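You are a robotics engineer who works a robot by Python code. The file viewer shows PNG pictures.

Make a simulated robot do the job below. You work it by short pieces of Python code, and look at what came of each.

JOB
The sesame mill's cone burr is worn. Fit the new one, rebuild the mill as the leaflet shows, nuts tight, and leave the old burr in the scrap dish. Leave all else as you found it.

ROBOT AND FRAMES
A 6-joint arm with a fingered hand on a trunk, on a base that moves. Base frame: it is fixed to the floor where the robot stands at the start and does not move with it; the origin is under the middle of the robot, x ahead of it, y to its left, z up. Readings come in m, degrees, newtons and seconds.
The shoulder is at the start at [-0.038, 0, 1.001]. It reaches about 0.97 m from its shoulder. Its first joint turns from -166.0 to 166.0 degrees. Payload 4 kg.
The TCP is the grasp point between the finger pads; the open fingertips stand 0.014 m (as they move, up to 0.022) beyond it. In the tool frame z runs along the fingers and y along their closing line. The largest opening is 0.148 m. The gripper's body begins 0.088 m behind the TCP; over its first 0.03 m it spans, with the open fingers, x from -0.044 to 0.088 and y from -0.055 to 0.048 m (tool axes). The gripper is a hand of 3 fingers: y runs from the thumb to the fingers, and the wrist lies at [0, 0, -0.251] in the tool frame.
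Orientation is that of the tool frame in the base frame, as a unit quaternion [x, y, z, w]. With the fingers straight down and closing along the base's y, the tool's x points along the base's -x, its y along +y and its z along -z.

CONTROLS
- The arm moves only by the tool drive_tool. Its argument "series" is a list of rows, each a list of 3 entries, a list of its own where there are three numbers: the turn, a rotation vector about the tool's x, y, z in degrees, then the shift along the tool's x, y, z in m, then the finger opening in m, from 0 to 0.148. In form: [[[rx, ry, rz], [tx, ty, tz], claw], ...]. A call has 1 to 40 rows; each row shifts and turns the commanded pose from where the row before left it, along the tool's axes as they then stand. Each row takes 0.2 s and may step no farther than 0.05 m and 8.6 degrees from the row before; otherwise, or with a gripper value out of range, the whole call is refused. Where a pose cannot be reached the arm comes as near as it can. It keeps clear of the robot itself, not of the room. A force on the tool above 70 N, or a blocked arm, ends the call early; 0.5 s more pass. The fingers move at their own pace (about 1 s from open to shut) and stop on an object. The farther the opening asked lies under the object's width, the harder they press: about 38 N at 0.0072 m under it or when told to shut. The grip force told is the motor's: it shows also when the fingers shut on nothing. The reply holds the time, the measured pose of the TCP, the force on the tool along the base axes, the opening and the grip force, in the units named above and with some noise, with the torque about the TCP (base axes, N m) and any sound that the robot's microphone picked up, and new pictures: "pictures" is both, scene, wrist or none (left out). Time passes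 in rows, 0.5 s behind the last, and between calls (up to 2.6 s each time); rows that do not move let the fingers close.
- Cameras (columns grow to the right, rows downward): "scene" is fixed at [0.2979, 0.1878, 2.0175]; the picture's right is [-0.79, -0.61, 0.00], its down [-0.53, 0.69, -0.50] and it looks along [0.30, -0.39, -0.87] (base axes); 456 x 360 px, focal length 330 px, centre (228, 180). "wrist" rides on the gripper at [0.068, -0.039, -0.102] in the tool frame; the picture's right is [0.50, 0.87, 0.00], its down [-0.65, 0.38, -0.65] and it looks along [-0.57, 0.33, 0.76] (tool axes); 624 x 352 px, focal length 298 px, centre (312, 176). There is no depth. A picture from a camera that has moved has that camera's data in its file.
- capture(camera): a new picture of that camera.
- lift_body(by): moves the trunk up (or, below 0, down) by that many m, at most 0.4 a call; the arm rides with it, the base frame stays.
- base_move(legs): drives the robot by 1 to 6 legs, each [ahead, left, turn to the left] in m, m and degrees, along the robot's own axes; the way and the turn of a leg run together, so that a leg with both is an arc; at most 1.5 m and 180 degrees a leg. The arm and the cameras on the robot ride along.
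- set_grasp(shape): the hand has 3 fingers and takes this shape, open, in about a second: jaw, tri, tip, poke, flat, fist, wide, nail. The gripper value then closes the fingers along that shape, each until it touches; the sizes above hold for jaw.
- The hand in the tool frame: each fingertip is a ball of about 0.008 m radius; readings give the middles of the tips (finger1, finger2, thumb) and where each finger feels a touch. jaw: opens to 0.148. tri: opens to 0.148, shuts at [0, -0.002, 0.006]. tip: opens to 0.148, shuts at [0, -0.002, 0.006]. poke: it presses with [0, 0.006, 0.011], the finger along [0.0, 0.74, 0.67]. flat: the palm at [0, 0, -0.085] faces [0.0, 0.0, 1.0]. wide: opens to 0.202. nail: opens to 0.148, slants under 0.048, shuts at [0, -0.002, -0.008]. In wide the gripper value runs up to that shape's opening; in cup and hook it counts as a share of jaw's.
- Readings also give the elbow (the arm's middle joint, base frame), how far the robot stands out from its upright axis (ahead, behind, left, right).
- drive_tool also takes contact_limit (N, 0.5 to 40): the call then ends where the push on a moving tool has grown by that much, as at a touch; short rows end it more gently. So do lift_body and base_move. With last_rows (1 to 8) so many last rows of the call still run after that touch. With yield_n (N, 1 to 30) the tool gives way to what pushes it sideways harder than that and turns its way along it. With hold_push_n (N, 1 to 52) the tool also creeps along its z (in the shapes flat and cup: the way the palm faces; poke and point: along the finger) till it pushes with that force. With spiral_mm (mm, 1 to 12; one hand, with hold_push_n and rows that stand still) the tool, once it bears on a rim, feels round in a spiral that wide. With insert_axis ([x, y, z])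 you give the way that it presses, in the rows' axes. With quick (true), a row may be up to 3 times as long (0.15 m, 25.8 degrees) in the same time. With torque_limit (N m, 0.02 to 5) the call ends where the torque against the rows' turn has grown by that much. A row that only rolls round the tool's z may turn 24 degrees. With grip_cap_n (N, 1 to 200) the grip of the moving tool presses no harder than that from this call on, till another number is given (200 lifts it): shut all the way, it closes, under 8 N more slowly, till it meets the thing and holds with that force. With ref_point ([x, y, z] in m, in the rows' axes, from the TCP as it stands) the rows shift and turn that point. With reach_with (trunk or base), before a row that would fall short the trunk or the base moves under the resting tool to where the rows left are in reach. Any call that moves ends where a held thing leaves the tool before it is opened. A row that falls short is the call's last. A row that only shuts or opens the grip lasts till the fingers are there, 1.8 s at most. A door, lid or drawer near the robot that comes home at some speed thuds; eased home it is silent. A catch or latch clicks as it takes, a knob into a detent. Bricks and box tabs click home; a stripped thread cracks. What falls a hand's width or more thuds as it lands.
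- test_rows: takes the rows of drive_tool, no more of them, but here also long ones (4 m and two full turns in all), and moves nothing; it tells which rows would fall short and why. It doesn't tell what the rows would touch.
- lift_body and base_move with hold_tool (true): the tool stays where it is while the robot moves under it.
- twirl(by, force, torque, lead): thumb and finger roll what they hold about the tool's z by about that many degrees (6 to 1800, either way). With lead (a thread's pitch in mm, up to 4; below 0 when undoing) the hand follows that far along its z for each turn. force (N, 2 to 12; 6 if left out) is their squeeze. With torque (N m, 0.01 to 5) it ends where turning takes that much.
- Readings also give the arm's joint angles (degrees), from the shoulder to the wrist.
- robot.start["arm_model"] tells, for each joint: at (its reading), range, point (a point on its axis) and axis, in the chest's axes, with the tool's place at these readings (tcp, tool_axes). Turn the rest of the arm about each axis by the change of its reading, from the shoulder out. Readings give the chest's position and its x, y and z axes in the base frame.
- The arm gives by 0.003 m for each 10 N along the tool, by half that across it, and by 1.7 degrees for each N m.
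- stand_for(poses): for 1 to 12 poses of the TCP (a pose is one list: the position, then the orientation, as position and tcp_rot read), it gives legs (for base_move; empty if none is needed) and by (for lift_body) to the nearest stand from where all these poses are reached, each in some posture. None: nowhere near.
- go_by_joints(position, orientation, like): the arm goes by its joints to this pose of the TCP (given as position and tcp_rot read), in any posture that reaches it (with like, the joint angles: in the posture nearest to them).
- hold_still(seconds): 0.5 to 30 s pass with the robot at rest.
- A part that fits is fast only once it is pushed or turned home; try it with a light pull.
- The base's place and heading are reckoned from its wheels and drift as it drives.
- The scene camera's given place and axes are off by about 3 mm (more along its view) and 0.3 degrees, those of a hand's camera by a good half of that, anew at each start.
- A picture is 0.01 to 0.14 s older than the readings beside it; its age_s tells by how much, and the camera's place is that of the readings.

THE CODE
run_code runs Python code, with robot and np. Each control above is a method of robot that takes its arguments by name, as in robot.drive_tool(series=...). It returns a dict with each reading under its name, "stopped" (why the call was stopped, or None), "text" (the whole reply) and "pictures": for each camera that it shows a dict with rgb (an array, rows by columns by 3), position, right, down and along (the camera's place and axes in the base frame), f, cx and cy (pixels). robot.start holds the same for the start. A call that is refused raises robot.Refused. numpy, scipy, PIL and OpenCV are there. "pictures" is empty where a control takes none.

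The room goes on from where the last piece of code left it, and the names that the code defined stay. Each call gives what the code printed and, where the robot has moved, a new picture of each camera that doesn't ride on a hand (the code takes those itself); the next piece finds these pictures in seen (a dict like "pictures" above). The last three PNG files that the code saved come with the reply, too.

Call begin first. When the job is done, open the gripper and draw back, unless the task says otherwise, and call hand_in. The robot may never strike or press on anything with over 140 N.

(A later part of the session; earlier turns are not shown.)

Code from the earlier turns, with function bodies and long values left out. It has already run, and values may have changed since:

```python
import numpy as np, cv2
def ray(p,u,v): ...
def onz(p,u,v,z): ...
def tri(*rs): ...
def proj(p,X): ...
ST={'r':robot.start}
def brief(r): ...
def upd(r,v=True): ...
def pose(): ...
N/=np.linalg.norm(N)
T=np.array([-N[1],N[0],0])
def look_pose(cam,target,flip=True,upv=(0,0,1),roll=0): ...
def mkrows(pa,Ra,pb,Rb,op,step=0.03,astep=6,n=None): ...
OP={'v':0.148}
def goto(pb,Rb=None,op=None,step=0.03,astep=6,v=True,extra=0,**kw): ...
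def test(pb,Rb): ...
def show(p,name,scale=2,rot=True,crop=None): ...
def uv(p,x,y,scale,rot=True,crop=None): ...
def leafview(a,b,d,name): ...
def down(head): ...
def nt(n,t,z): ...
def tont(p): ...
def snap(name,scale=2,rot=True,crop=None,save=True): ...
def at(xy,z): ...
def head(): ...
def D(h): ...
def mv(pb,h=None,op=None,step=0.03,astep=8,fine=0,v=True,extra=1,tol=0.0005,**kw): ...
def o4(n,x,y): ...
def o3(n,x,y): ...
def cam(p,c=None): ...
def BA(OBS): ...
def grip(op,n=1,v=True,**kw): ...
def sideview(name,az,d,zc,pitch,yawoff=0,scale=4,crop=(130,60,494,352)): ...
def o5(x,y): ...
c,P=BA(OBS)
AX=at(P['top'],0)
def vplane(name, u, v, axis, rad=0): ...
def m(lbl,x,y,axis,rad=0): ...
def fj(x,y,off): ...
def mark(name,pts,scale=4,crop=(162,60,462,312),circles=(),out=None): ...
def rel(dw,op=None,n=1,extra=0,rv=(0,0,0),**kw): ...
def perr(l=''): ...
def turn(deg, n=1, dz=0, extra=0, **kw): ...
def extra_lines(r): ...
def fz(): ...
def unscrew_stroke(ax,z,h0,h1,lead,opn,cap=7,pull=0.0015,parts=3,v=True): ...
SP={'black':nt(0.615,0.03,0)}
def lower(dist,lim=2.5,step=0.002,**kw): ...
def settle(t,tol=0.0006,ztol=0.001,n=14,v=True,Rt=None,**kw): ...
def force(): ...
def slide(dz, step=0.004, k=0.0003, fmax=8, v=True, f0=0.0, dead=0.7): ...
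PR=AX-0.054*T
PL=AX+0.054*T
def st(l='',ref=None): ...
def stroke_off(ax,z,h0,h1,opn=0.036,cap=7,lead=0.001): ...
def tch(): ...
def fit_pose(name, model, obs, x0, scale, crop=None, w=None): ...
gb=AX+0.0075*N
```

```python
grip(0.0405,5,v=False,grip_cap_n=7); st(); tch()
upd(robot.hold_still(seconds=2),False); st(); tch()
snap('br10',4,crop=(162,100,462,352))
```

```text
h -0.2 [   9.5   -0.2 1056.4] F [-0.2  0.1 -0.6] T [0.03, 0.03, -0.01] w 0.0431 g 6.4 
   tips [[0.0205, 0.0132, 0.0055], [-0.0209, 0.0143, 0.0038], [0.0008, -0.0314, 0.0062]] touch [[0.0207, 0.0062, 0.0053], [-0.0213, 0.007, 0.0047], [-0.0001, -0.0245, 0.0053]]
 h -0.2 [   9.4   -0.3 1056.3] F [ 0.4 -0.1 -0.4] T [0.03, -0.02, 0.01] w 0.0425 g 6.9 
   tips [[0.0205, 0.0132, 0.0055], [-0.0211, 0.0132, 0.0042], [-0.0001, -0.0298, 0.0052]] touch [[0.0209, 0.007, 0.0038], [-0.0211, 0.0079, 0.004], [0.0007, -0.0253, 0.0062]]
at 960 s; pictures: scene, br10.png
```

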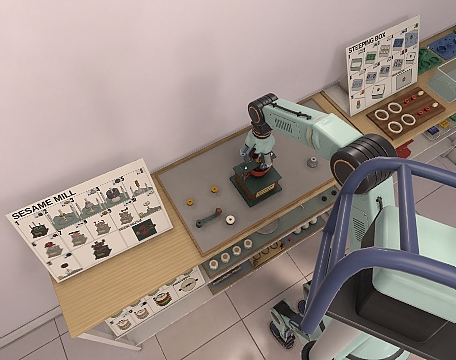

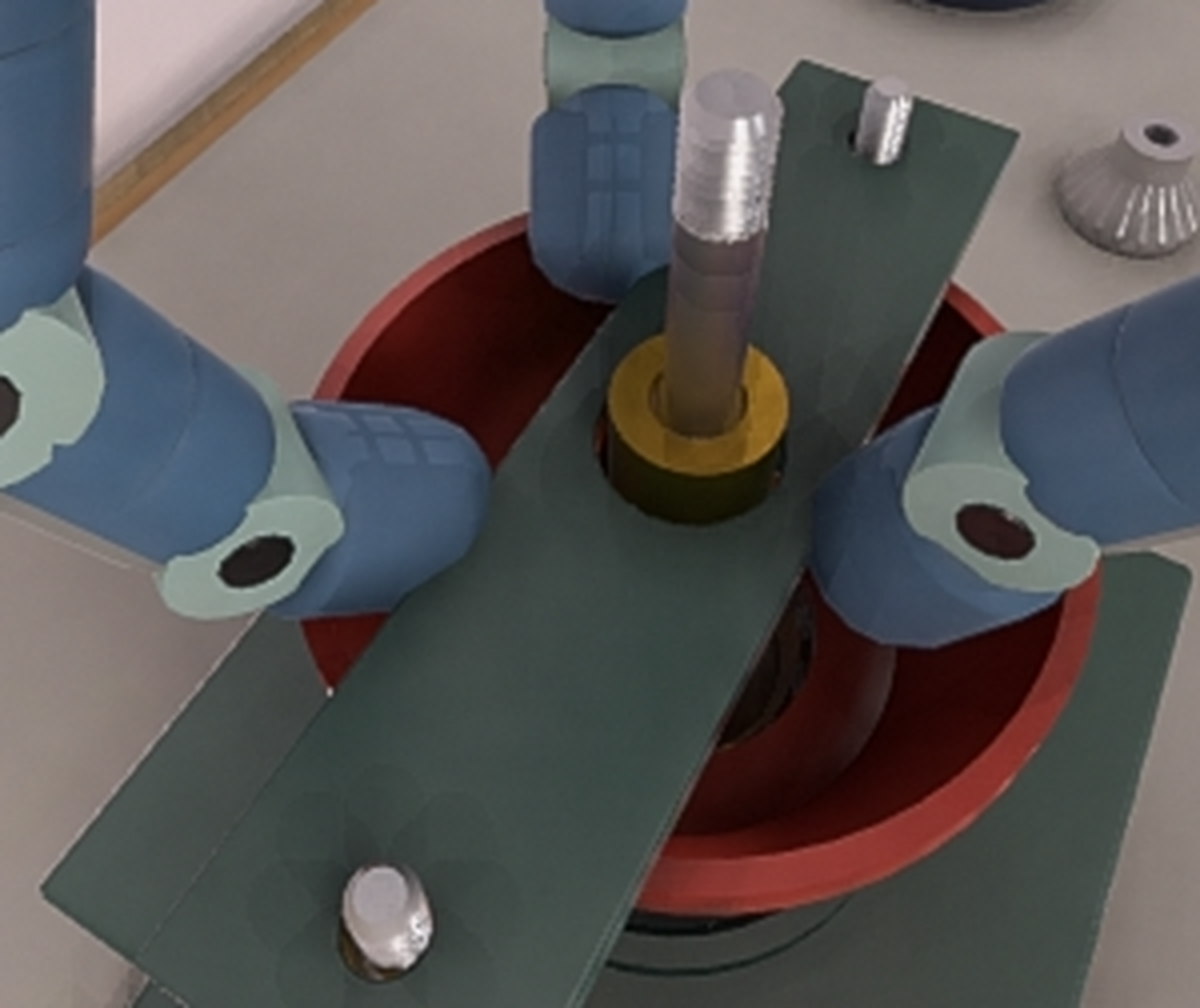

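```python
ok=slide(0.018,step=0.002,k=0.0004,fmax=3.5,dead=0.5); tch(); print(ok)
snap('br11',4,crop=(162,90,462,352))
```

```text
slide h -0.2 [   6.6    0.4 1058.1] F [-0.1 -0.7 -1.5] T [-0.03, -0.04, -0.01] w 0.0429 g 6.4 
  slide h -0.2 [   7.3   -1.9 1058.5] F [ 0.   0.  -1.6] T [-0.01, -0.01, 0.03] w 0.0428 g 7.2 
  slide h -0.2 [   7.9    0.3 1060.5] F [-0.2  0.  -1.5] T [0.01, 0.01, 0.02] w 0.0428 g 7.2 
  slide h -0.2 [   7.     0.7 1064.1] F [-0.1 -0.5 -1.5] T [-0.03, -0.03, 0.04] w 0.0428 g 6.7 
  slide h -0.2 [   6.4   -1.3 1065.4] F [ 0.6 -0.3 -1.9] T [-0.01, -0.02, -0.03] w 0.0428 g 7.0 
  slide h -0.2 [   6.9   -1.5 1067.3] F [ 0.3 -0.1 -1.6] T [-0.01, 0.01, 0.03] w 0.0428 g 6.8 
  slide h -0.2 [   7.4   -0.6 1069.4] F [-0.3  0.3 -1.6] T [0.04, 0.0, -0.01] w 0.0428 g 6.4 
  slide h -0.2 [   6.3   -1.4 1070.3] F [-0.1 -0.4 -1.6] T [-0.02, -0.03, -0.01] w 0.0428 g 6.8 
  slide h -0.2 [   7.6   -0.1 1073.8] F [-0.1 -0.  -2. ] T [-0.02, 0.02, 0.01] w 0.0428 g 6.8 
   tips [[0.0205, 0.0132, 0.0055], [-0.0211, 0.0132, 0.0042], [-0.0008, -0.0312, 0.0058]] touch [[0.0212, 0.0062, 0.0055], [-0.0213, 0.0067, 0.004], [0.0001, -0.026, 0.0057]]
True
at 968 s; pictures: scene, br11.png
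```

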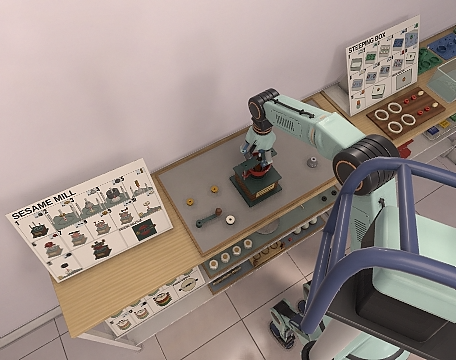

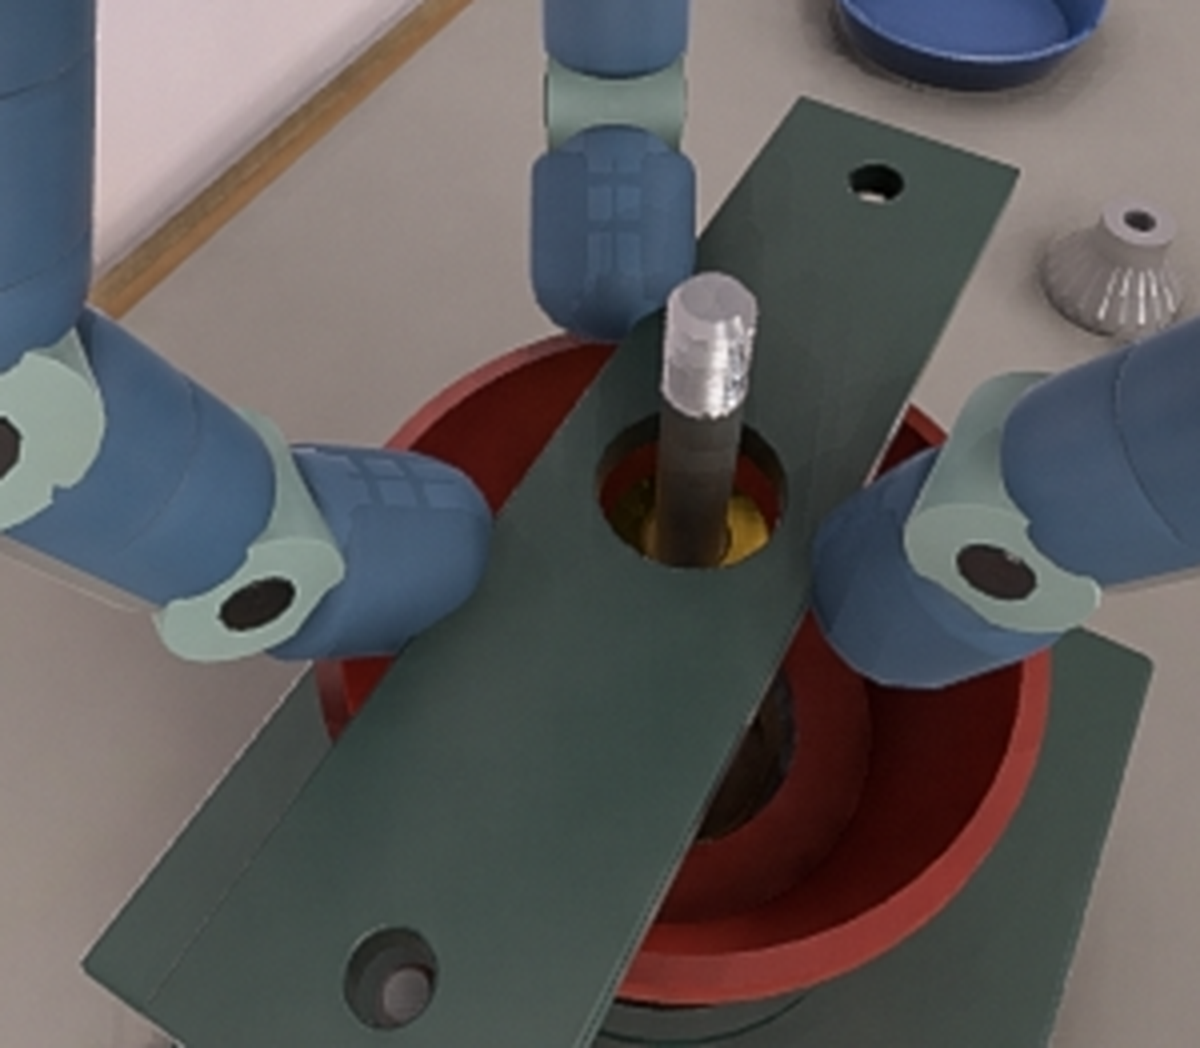

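```python
mv(at(gb,1.115),0,step=0.005,v=False,contact_limit=3); st()
mv(at(gb,1.15),0,step=0.01,v=False); st(); tch()
NL=SP['nutL']+0.0005*N+0.0004*T; NR=SP['nutR']-0.0015*N-0.0017*T
q=(NL+NR)/2+0.0085*N
mv(at(q,1.15),0,step=0.015,v=False); mv(at(q,0.93),0,step=0.015,v=False); settle(at(q,0.925),tol=0.001,ztol=0.002); tch()
snap('br12',3)
```

```text
h 0.2 [   8.2   -2.  1113.5] F [ 0.1 -0.2 -2.4] T [-0.02, 0.04, 0.04] w 0.0428 g 7.0 
 h 0.2 [   7.7    1.9 1151.8] F [ 0.1 -0.5 -0.9] T [-0.02, -0.05, -0.01] w 0.0428 g 6.9 
   tips [[0.0205, 0.0132, 0.0055], [-0.0211, 0.0132, 0.0042], [-0.0008, -0.0312, 0.0058]] touch [[0.0206, 0.0068, 0.0046], [-0.0206, 0.0065, 0.0039], [0.0006, -0.0243, 0.006]]
settled 2 [0.5 0.  0.4] [-0.12 -0.22 -0.1 ] F [-0.2, 0.5, -1.6]
   tips [[0.0205, 0.0132, 0.0055], [-0.0211, 0.0132, 0.0042], [-0.0008, -0.0312, 0.0058]] touch [[0.0204, 0.0062, 0.0047], [-0.0208, 0.0069, 0.004], [0.0003, -0.0248, 0.0059]]
at 980 s; pictures: scene, br12.png
```

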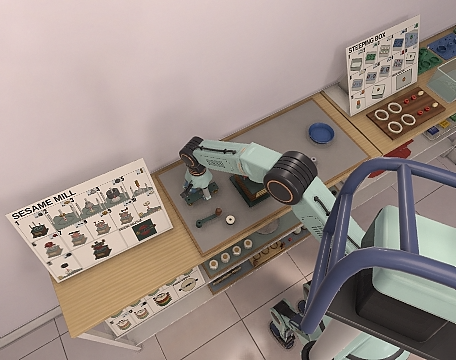

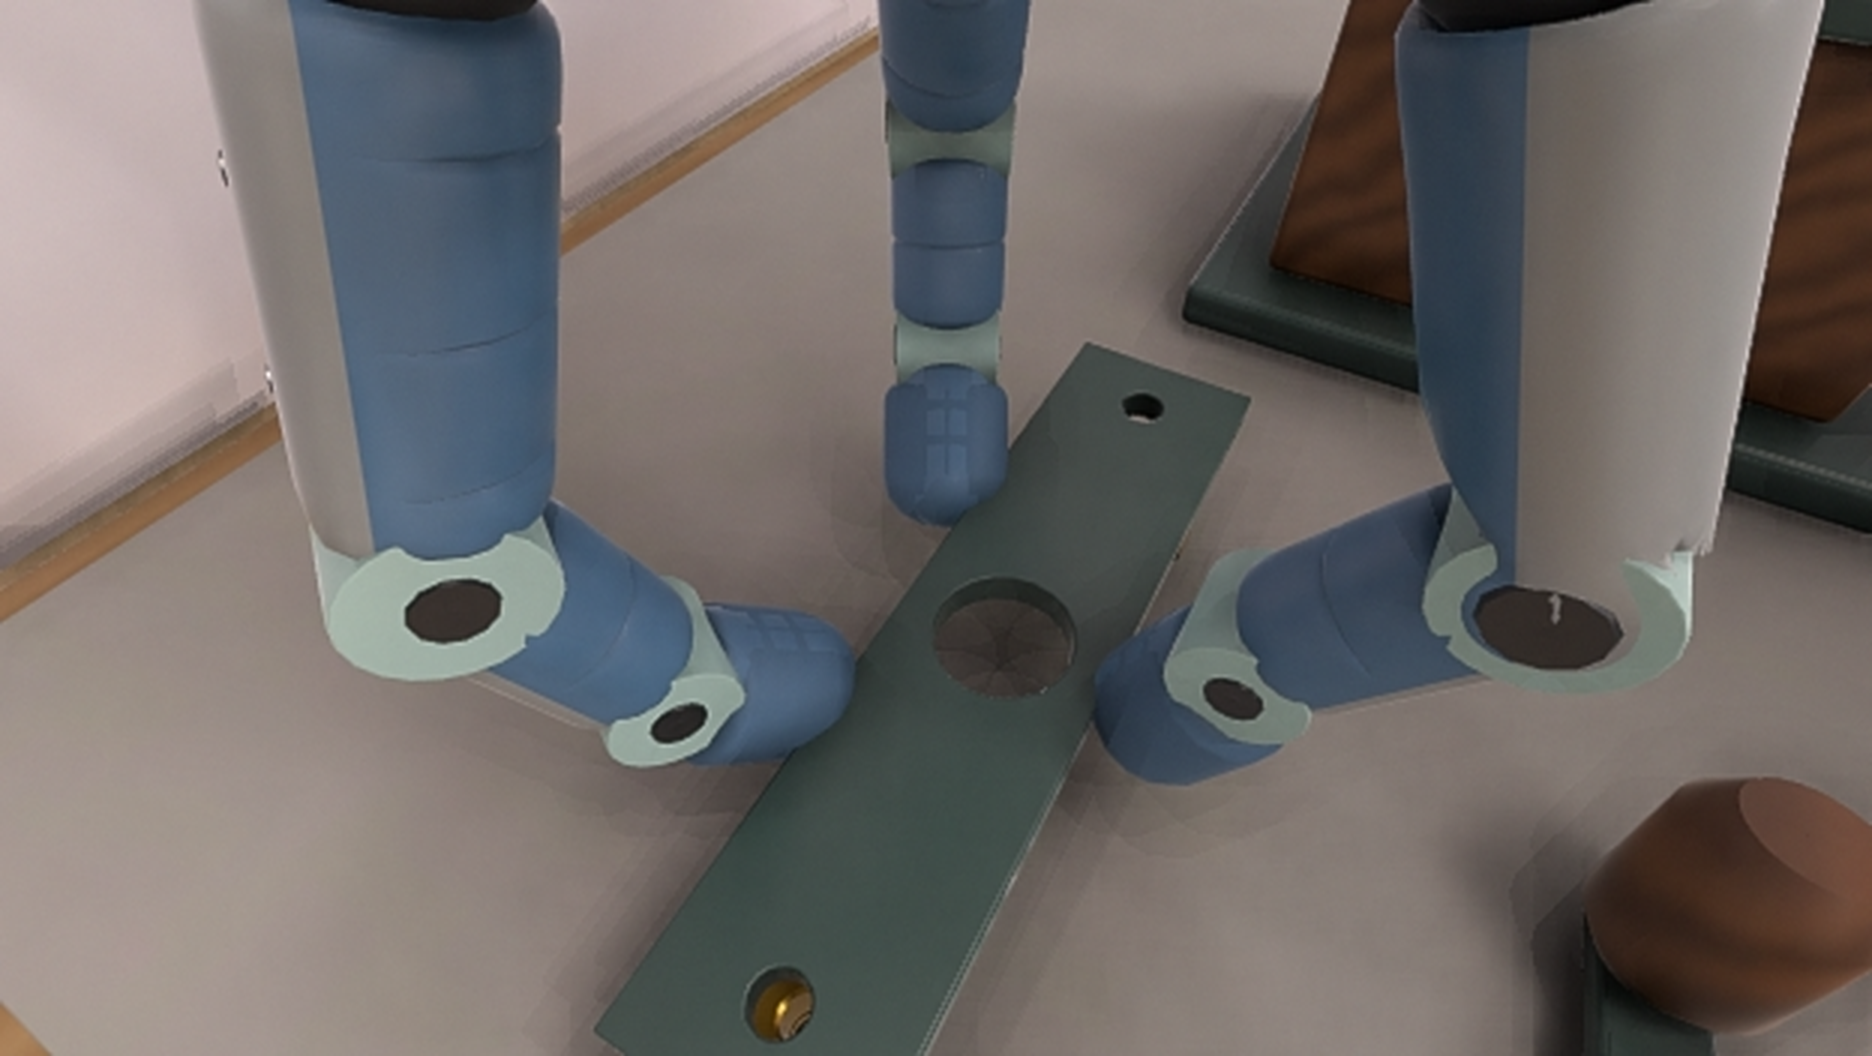

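```python
lower(0.017,lim=2.2,step=0.001); upd(robot.hold_still(seconds=0.5),False); st(); tch()
SP['bridge']=pose()[0].copy()
if fz()>-0.5:
    grip(0.056,3,v=False)
    mv(at(SP['bridge'],0.97),0,v=False,step=0.01); mv(at(SP['bridge'],0.99),60,v=False,extra=3)
    snap('br13',4,crop=(162,150,462,352))
    mv(at(SP['bridge'],1.15),60,v=False)
    mv(at(AX,1.14),60,op=0.12,v=False,extra=4)
    snap('hp0',save=False); mark('hp0',[at(PL,1.063),at(PR,1.063),at(AX,1.10)],circles=[(at(AX,1.046),0.0448),(at(PL,1.014),0.01),(at(PR,1.014),0.01)],crop=(180,180,444,352),scale=5)
```

```text
lower h 0.1 [ 69.3 204.1 911.1] F [-0.6 -0.2 -0.6] T [0.04, 0.03, -0.04] w 0.0428 g 6.7 
 h 0.0 [ 69.3 204.1 911.1] F [-0.   0.5 -0.1] T [0.07, 0.01, 0.02] w 0.0428 g 7.0 
   tips [[0.0205, 0.0132, 0.0055], [-0.0211, 0.0132, 0.0042], [-0.0008, -0.0312, 0.0058]] touch [[0.0211, 0.0066, 0.0048], [-0.0212, 0.0072, 0.0038], [-0.0001, -0.0251, 0.0059]]
at 994 s; pictures: scene, br13.png, hp0.png
```

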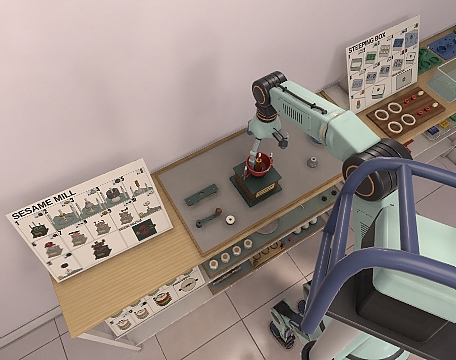

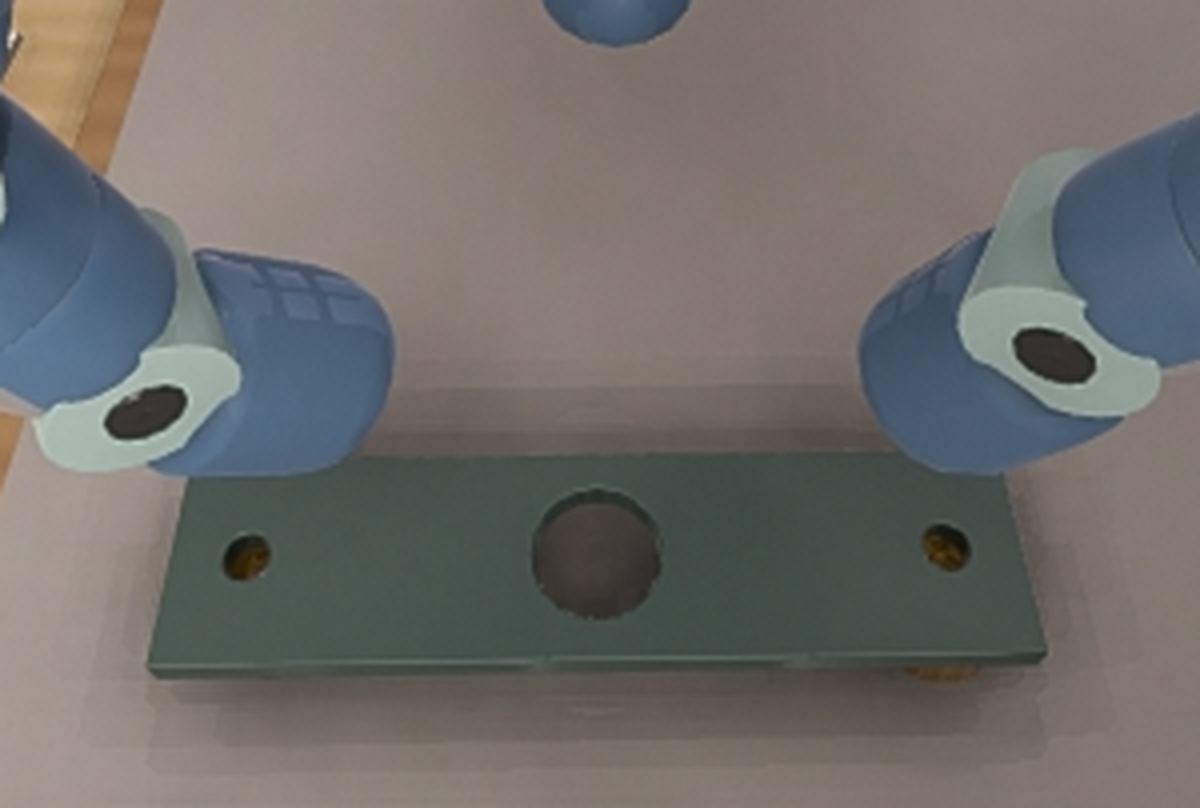

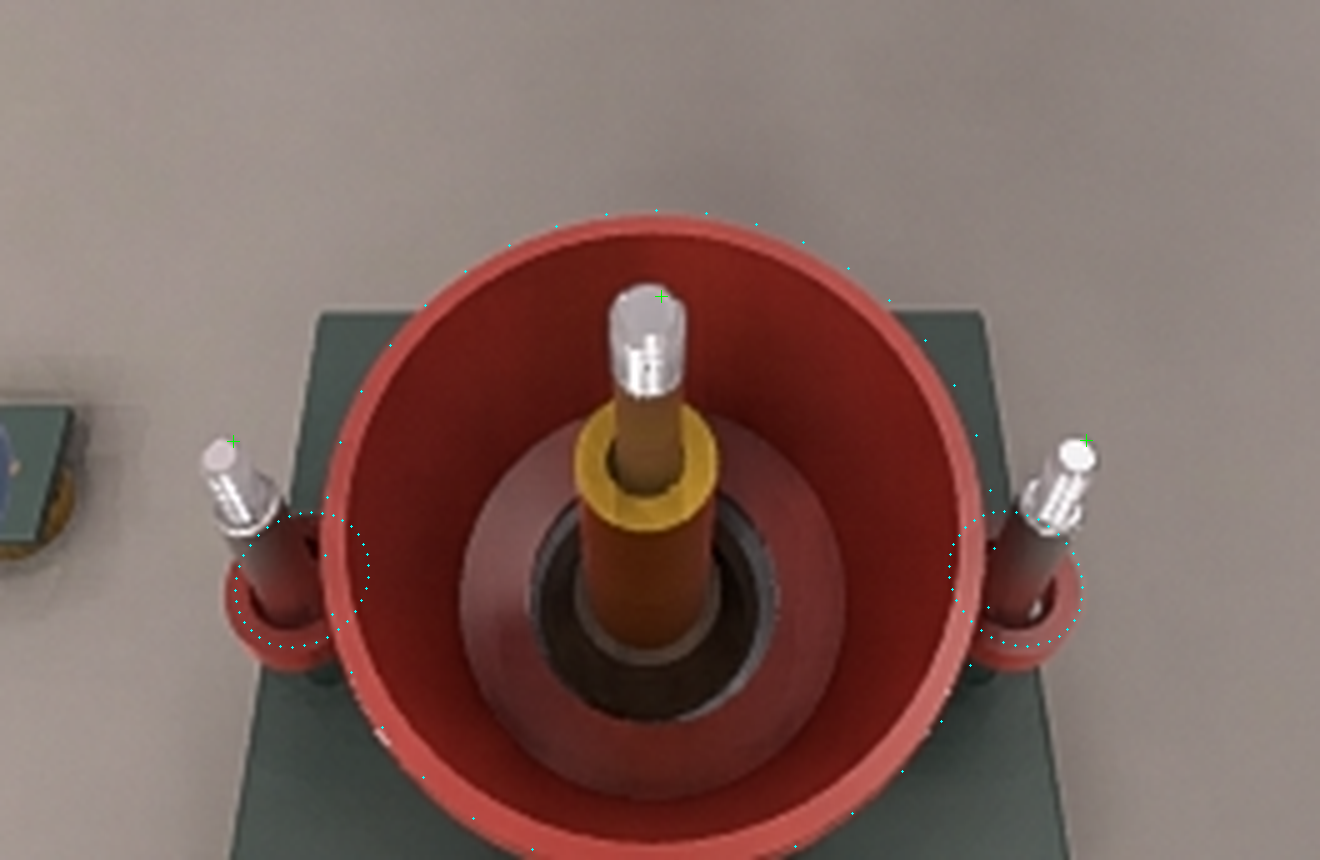

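```python
r=upd(robot.set_grasp(shape='tri'),False); OP['v']=0.148
grip(0.106,2,v=False)
mv(at(AX,1.075),60,v=False); settle(at(AX,1.075),tol=0.001,ztol=0.002)
mv(at(AX,1.043),60,step=0.004,contact_limit=3,v=False); settle(at(AX,1.043),tol=0.0008); st(); tch()
snap('hp1',save=False); mark('hp1',[at(PL,1.063),at(PR,1.063),at(AX,1.10)],circles=[(at(AX,1.046),0.0448)],crop=(0,0,624,352),scale=2.5)
grip(0.0,6,v=False,grip_cap_n=8); st(); tch()
upd(robot.hold_still(seconds=1),False); st(); tch()
snap('hp2',save=False); mark('hp2',[at(PL,1.063),at(PR,1.063),at(AX,1.10)],circles=[(at(AX,1.046),0.0448)],crop=(0,0,624,352),scale=2.5)
```

```text
settled 7 [-0.3  0.1 -0.8] [0.26 0.01 0.01] F [-0.6, 0.1, -0.5]
settled 3 [ 0.3 -0.9 -0.8] [-0.31  0.15  0.01] F [-0.4, -0.6, -0.4]
 h 60.0 [   0.6   -0.7 1042.2] F [-0.4 -0.6 -0.4] T [0.01, -0.02, -0.01] w 0.1059 g 0.0 
   tips [[0.0532, 0.03, 0.0061], [-0.0535, 0.0306, 0.0061], [-0.0002, -0.0612, 0.0062]] touch None
 h 60.2 [   0.3   -0.5 1042.5] F [ 0.5  0.9 -0.1] T [0.08, -0.07, 0.03] w 0.0792 g 8.2 
   tips [[0.0409, 0.0232, 0.0057], [-0.0383, 0.021, 0.0056], [0.0005, -0.0505, 0.0064]] touch [[0.0366, 0.02, 0.0044], [-0.0345, 0.0192, 0.0039], [-0.0006, -0.0456, -0.0028]]
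 h 60.2 [   0.3   -0.5 1042.5] F [1.5 1.9 0.1] T [0.08, -0.06, 0.05] w 0.0794 g 7.4 
   tips [[0.0409, 0.0232, 0.0057], [-0.0383, 0.021, 0.0042], [0.0005, -0.0505, 0.0064]] touch [[0.0356, 0.0212, 0.0043], [-0.0347, 0.019, 0.0039], [-0.0008, -0.0457, -0.0031]]
at 1011 s; pictures: scene, hp1.png, hp2.png
```

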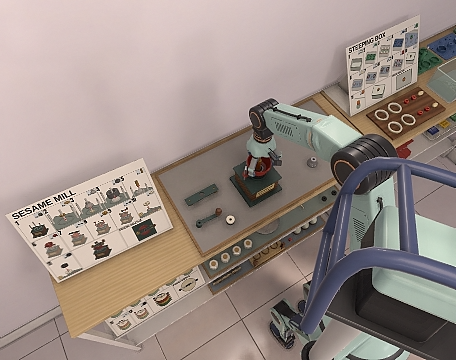

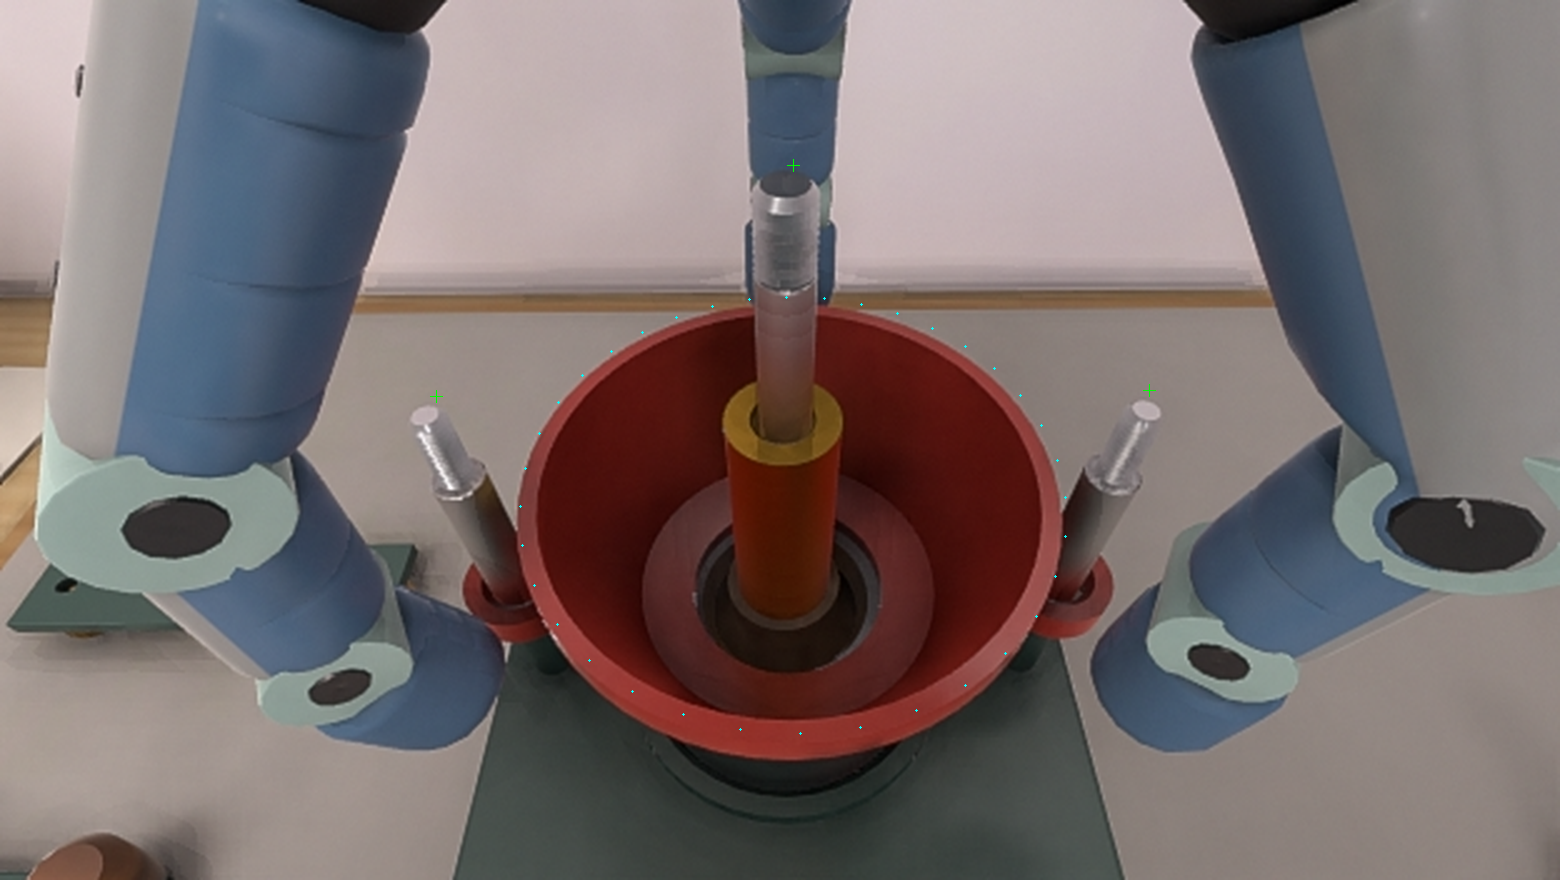

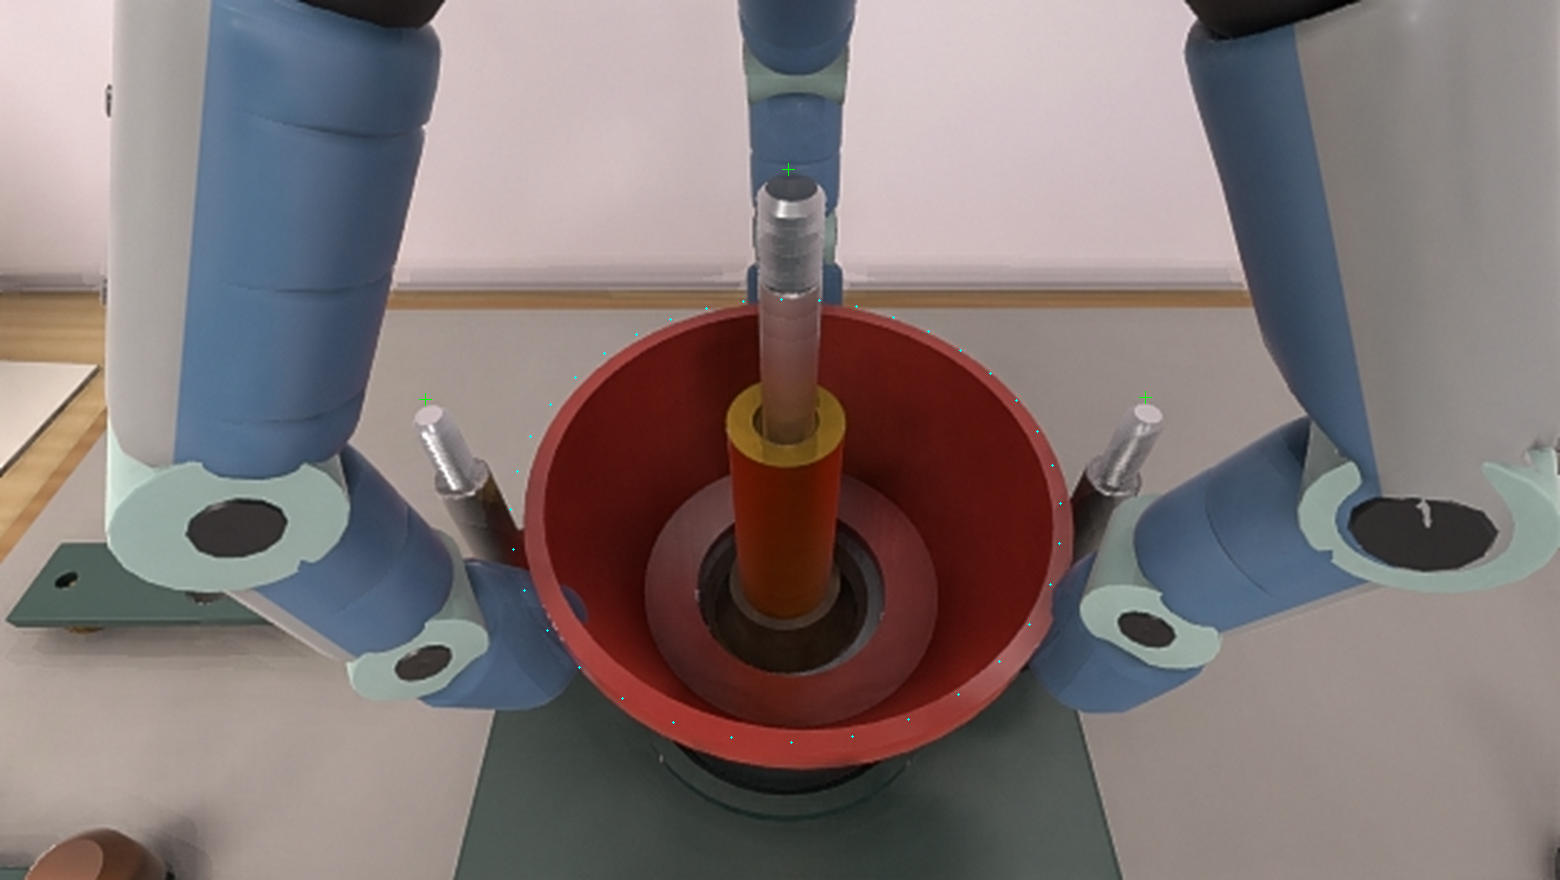

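```python
ok=slide(0.032,step=0.004,k=0.0004,fmax=7,dead=0.5); tch(); print(ok)
snap('hp3',save=False); mark('hp3',[at(PL,1.063),at(PR,1.063),at(AX,1.10)],crop=(100,80,524,352),scale=3)
```

```text
slide h 60.1 [   0.     1.  1046.1] F [ 0.6  1.1 -1.3] T [0.01, 0.01, 0.05] w 0.0794 g 7.9 
  slide h 60.1 [   0.8    0.7 1048.3] F [-0.1  0.3 -1. ] T [0.0, -0.01, -0.01] w 0.0794 g 8.6 
  slide h 60.2 [   0.3    0.2 1053.8] F [-0.4  1.  -1.5] T [-0.01, 0.05, 0.01] w 0.0794 g 7.8 
  slide h 60.0 [   1.1    0.5 1057.7] F [-0.2  0.3 -1.1] T [0.04, 0.02, 0.07] w 0.0794 g 8.4 
  slide h 60.0 [   0.7    0.5 1062.2] F [ 0.   0.2 -1.5] T [0.01, 0.02, -0.01] w 0.0793 g 8.2 
  slide h 60.1 [  -0.8   -0.5 1065.8] F [ 0.5  0.1 -1.3] T [0.04, -0.03, 0.01] w 0.0789 g 8.3 
  slide h 60.1 [  -0.7    1.  1068.4] F [ 0.1 -0.4 -1.4] T [0.01, 0.03, -0.02] w 0.0789 g 8.1 
  slide h 60.1 [  -1.1   -0.8 1072.4] F [ 0.2  0.1 -1.2] T [0.0, 0.0, -0.03] w 0.0789 g 8.3 
   tips [[0.0399, 0.0232, 0.0061], [-0.038, 0.0217, 0.0045], [0.0005, -0.0505, 0.0064]] touch [[0.0342, 0.0212, 0.003], [-0.0347, 0.0189, 0.0035], [-0.0009, -0.0461, -0.0037]]
True
at 1018 s; pictures: scene, hp3.png
```

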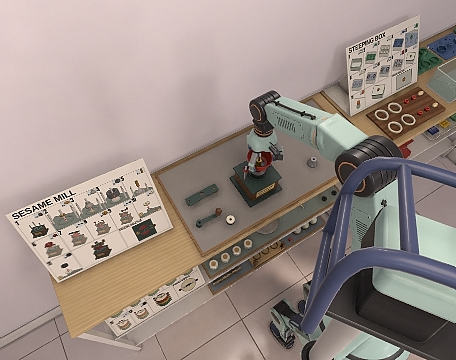

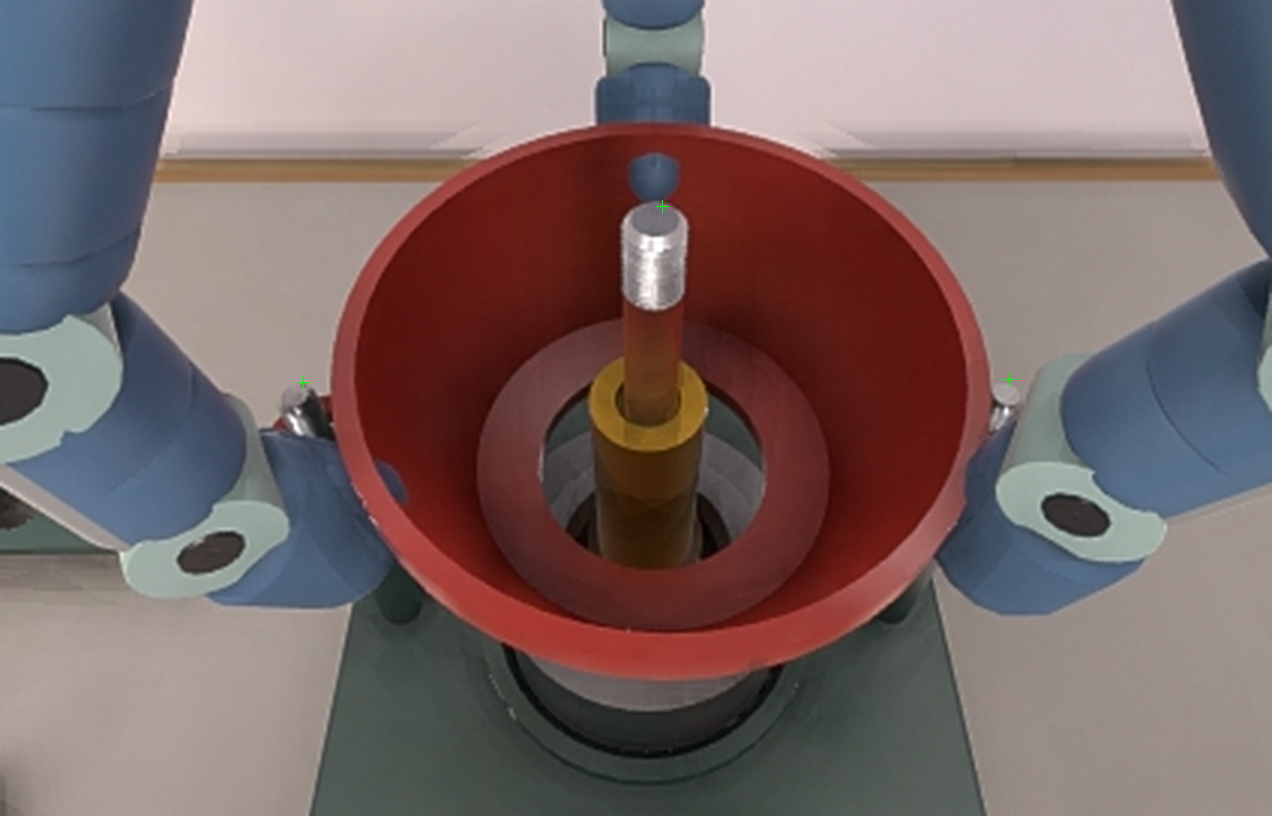

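```python
ok=slide(0.032,step=0.004,k=0.0004,fmax=4,dead=0.5,v=False); st(); print(ok)
if ok:
    mv(at(AX,1.17),60,step=0.008,v=False); st(); tch()
    q=nt(0.785,-0.33,0)
    mv(at(q,1.17),60,step=0.02,v=False); mv(at(q,0.945),60,step=0.02,v=False); settle(at(q,0.94),tol=0.0015,ztol=0.002)
    lower(0.02,lim=2.5,step=0.0015); upd(robot.hold_still(seconds=0.5),False); st(); tch()
    SP['hopper']=pose()[0].copy()
    snap('hp4',2.5)
```

```text
h 60.1 [   1.4    1.1 1105.5] F [-0.1  0.2 -1.2] T [0.01, 0.01, -0.01] w 0.0789 g 7.9 
True
 h 60.1 [  -1.4    0.6 1172.1] F [-0.6 -0.3 -1.6] T [-0.05, -0.01, 0.01] w 0.0789 g 8.3 
   tips [[0.0399, 0.0232, 0.0061], [-0.038, 0.0217, 0.0045], [0.0005, -0.0505, 0.0064]] touch [[0.0352, 0.0214, 0.0044], [-0.0348, 0.019, 0.0036], [-0.0009, -0.0461, -0.0042]]
settled 1 [1.5 0.  0.1] [ 0.31 -0.15  0.11] F [0.3, -0.4, -1.6]
lower h 59.9 [  84.1 -195.8  922.1] F [-0.1 -1.   0. ] T [0.02, 0.0, 0.04] w 0.0785 g 7.6 
 h 59.7 [  84.1 -195.9  922.1] F [ 0.3 -0.4  0.3] T [0.02, 0.0, -0.02] w 0.0785 g 7.7 
   tips [[0.0394, 0.0226, 0.0059], [-0.0387, 0.0211, 0.0058], [-0.0005, -0.0504, 0.0044]] touch [[0.0354, 0.0202, 0.0044], [-0.0339, 0.0183, 0.0037], [-0.0007, -0.046, -0.006]]
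at 1038 s; pictures: scene, hp4.png
```

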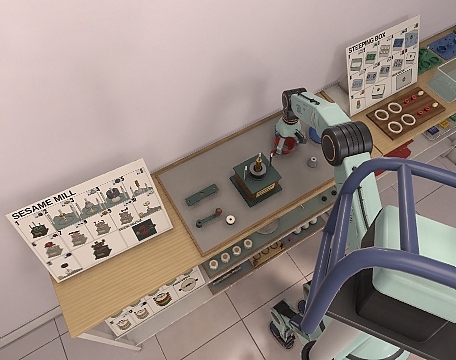

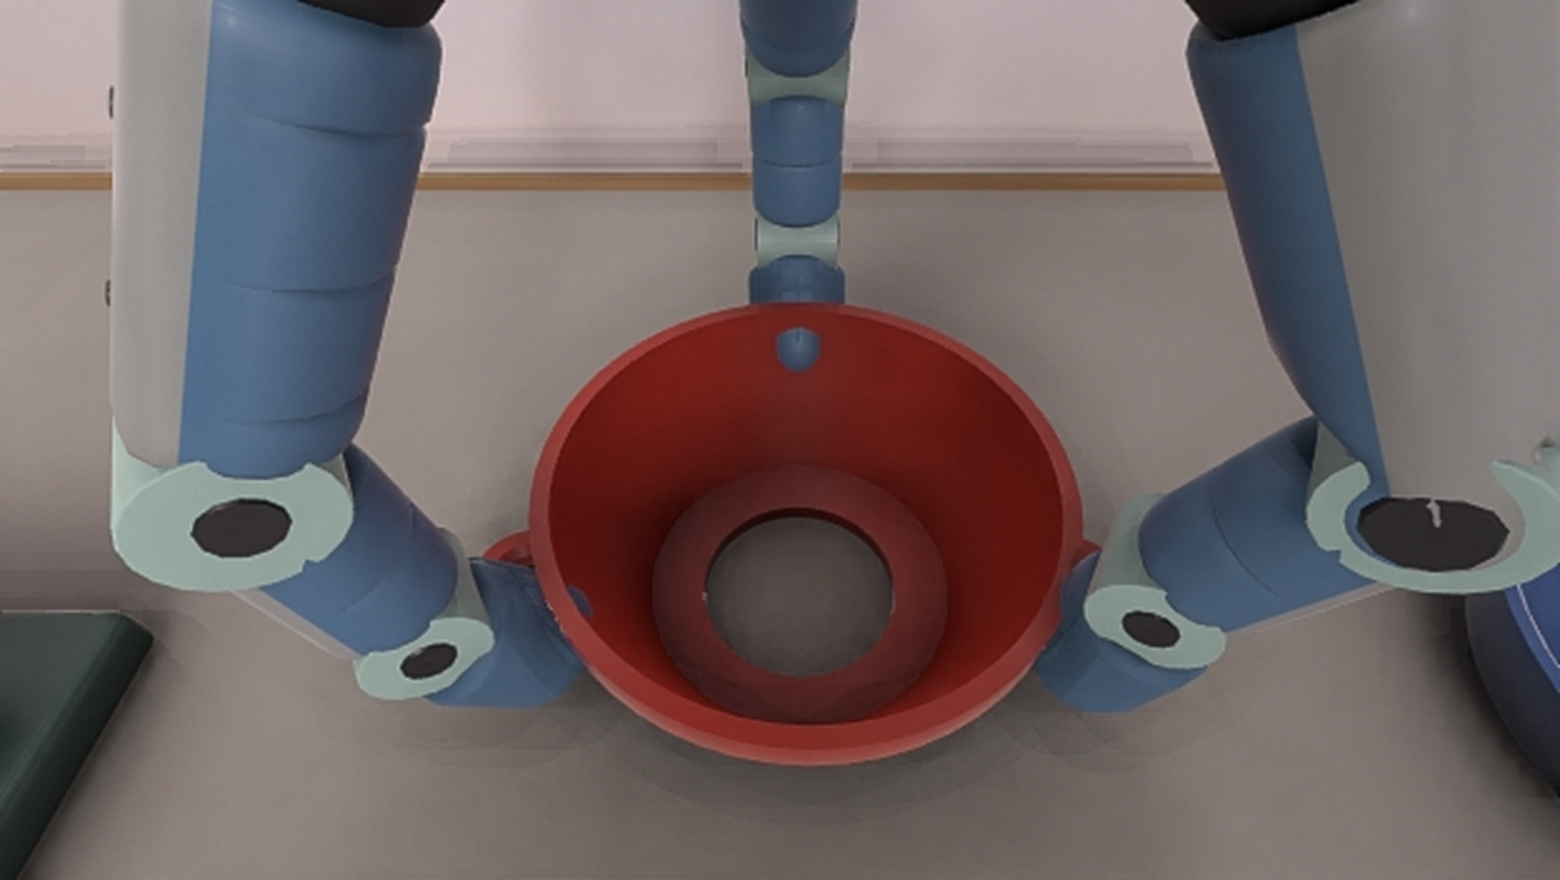

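```python
grip(0.108,3,v=False)
mv(at(SP['hopper'],0.99),60,v=False,step=0.01,extra=3)
snap('hp5',4,crop=(162,150,462,352))
mv(at(SP['hopper'],1.15),60,v=False)
mv(at(AX,1.15),60,v=False)
mv(at(AX,1.09),60,v=False,extra=4)
snap('sl0',save=False); mark('sl0',[at(PL,1.063),at(PR,1.063),at(AX,1.10)],circles=[(at(AX,1.006),0.030),(at(AX,1.0615),0.009)],crop=(180,130,444,352),scale=5)
```

```text
at 1047 s; pictures: scene, hp5.png, sl0.png
```

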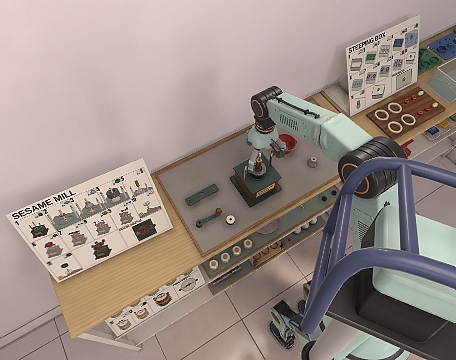

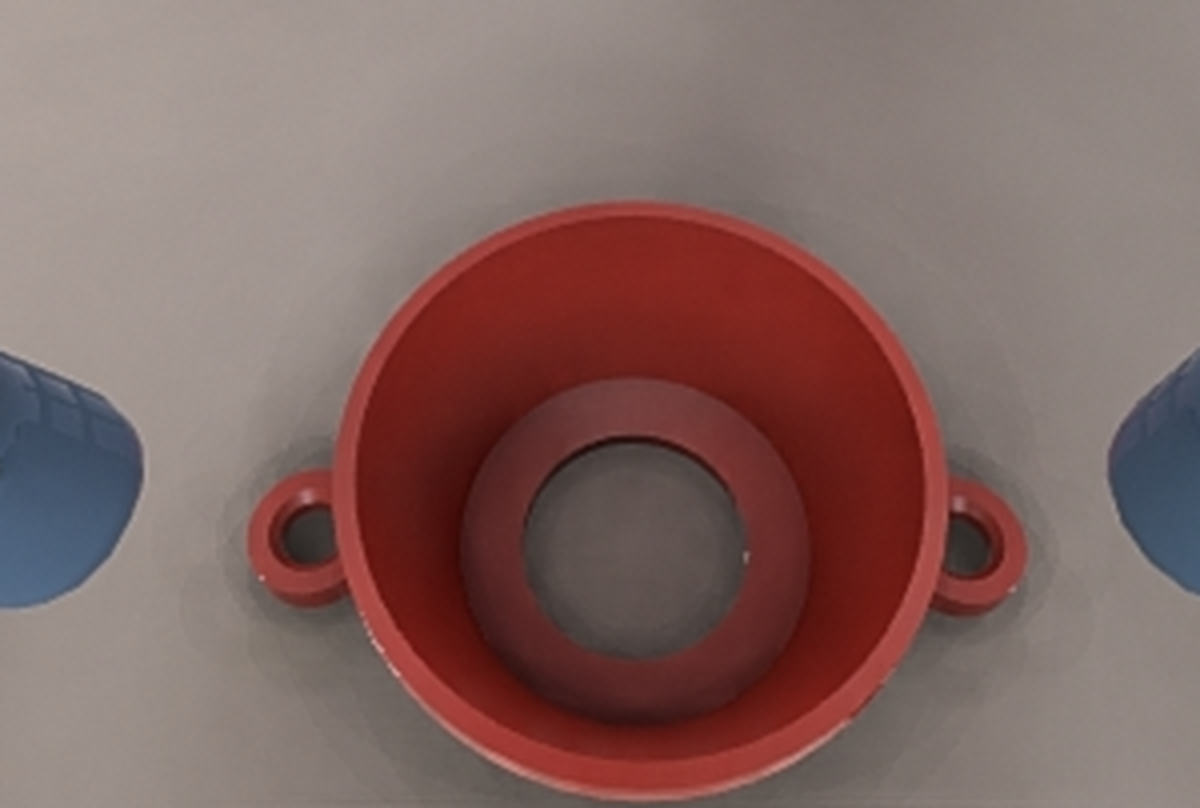

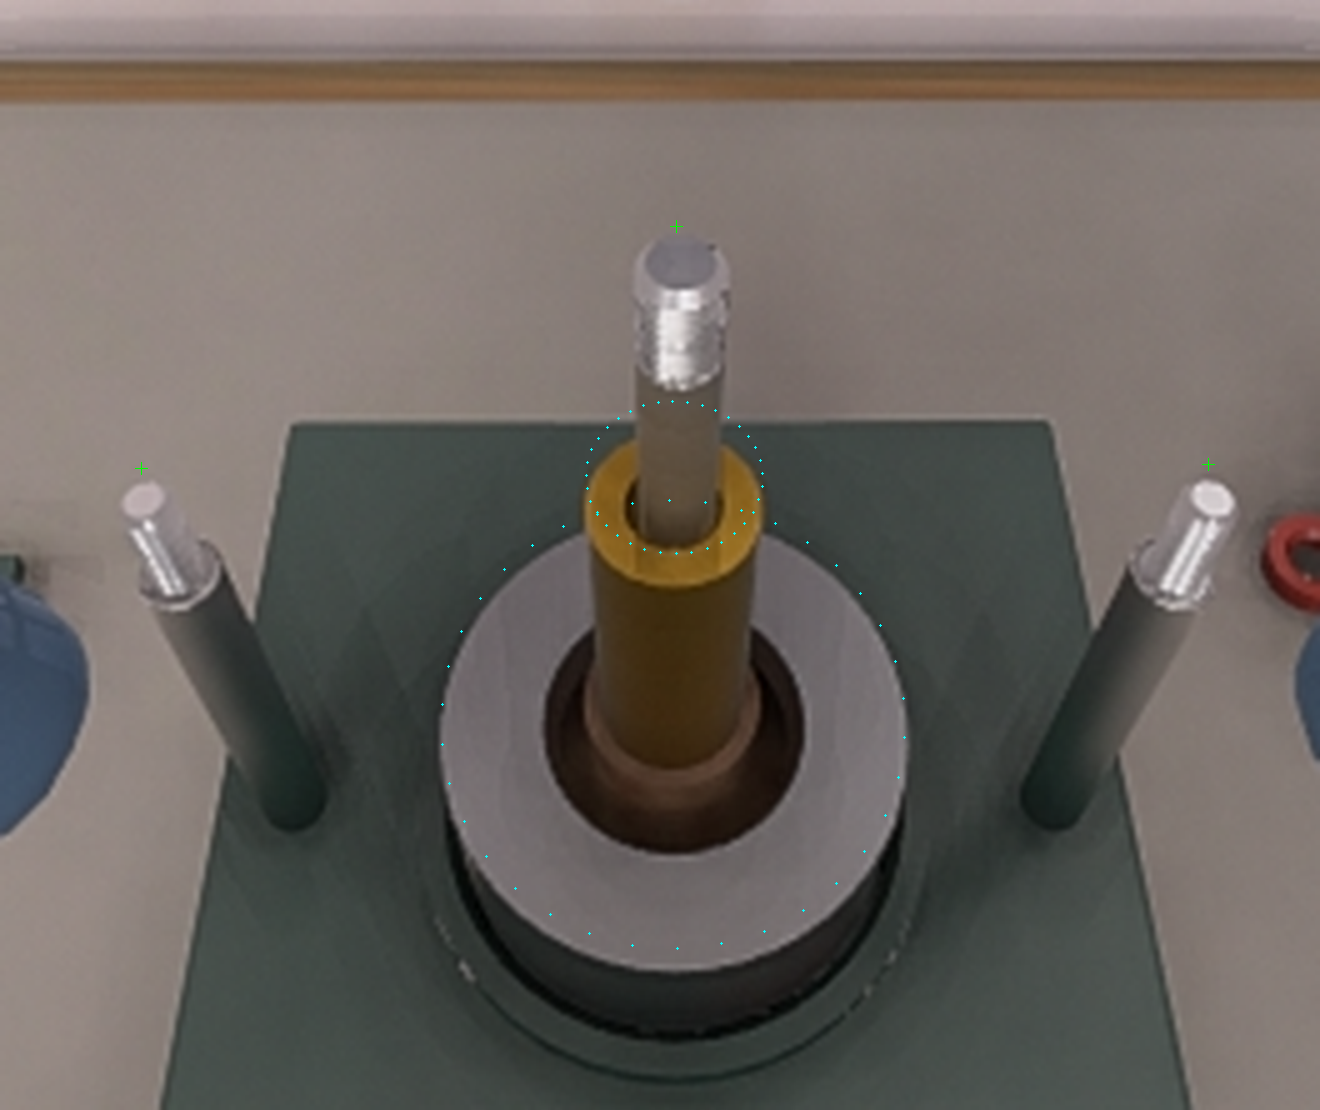

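```python
print(ST['r']['text'])
ims=[]
for nme,h in [('d0',60),('d1',-30),('d2',150)]:
    mv(at(AX,1.15),h,v=False,extra=5); upd(robot.hold_still(seconds=1),False)
    snap(nme,save=False); mark(nme,[at(PL,1.063),at(PR,1.063),at(AX,1.10)]+[P[k] for k in ['pBL','pFL','pBR','pFR','burr']],circles=[(at(AX,1.0615),0.009)],crop=(200,110,424,352),scale=4.5)
    st()
```

```text
clock: 1046.6
position: [0.6079, -0.3712, 1.0918]
tcp_rot: [0.425, 0.905, 0.0, 0.001]
contact_force: [-0.9, 0.3, 0.5]
mean force: [0.01, 0.21, -0.78]
ft_torque: [-0.01, -0.02, 0.02]
gripper_width: 0.1076
grip_force: 0.1
shape: tri
fingertips: [[0.0529, 0.0309, 0.0059], [-0.0536, 0.0317, 0.0061], [-0.0005, -0.0615, 0.0059]]
joint angles: [-1.1, 15.1, 0.0, 91.2, 0.0, 65.7, -57.9]
elbow: [0.2922, -0.2681, 1.4473]
joints allow a turn about the tool's z of: [230.0, -110.0]
trunk travel left (down, up): [-0.27, 0.047]
robot x, y, heading: [0.1444, -0.2172, -19.2]
stands out: [0.568, 0.281, 0.363, 0.26]
chest position: [0.0929, -0.1998, 1.1243]
chest axes: [[0.9342, -0.3292, -0.1373], [0.3324, 0.9431, 0.0], [0.1295, -0.0456, 0.9905]]
 h 59.6 [   1.6    0.7 1147.6] F [ 0.1 -0.  -0.1] T [0.02, -0.02, 0.02] w 0.1076 g 0.1 
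 h -29.9 [   0.7    0.9 1152.3] F [-0.2  0.2  0.2] T [0.04, -0.01, 0.0] w 0.1076 g 0.1 
 h 149.9 [   1.6   -1.  1147.3] F [0.3 0.  0.1] T [0.03, -0.01, 0.01] w 0.1076 g 0.0
at 1060 s; pictures: scene, d0.png, d1.png, d2.png
```

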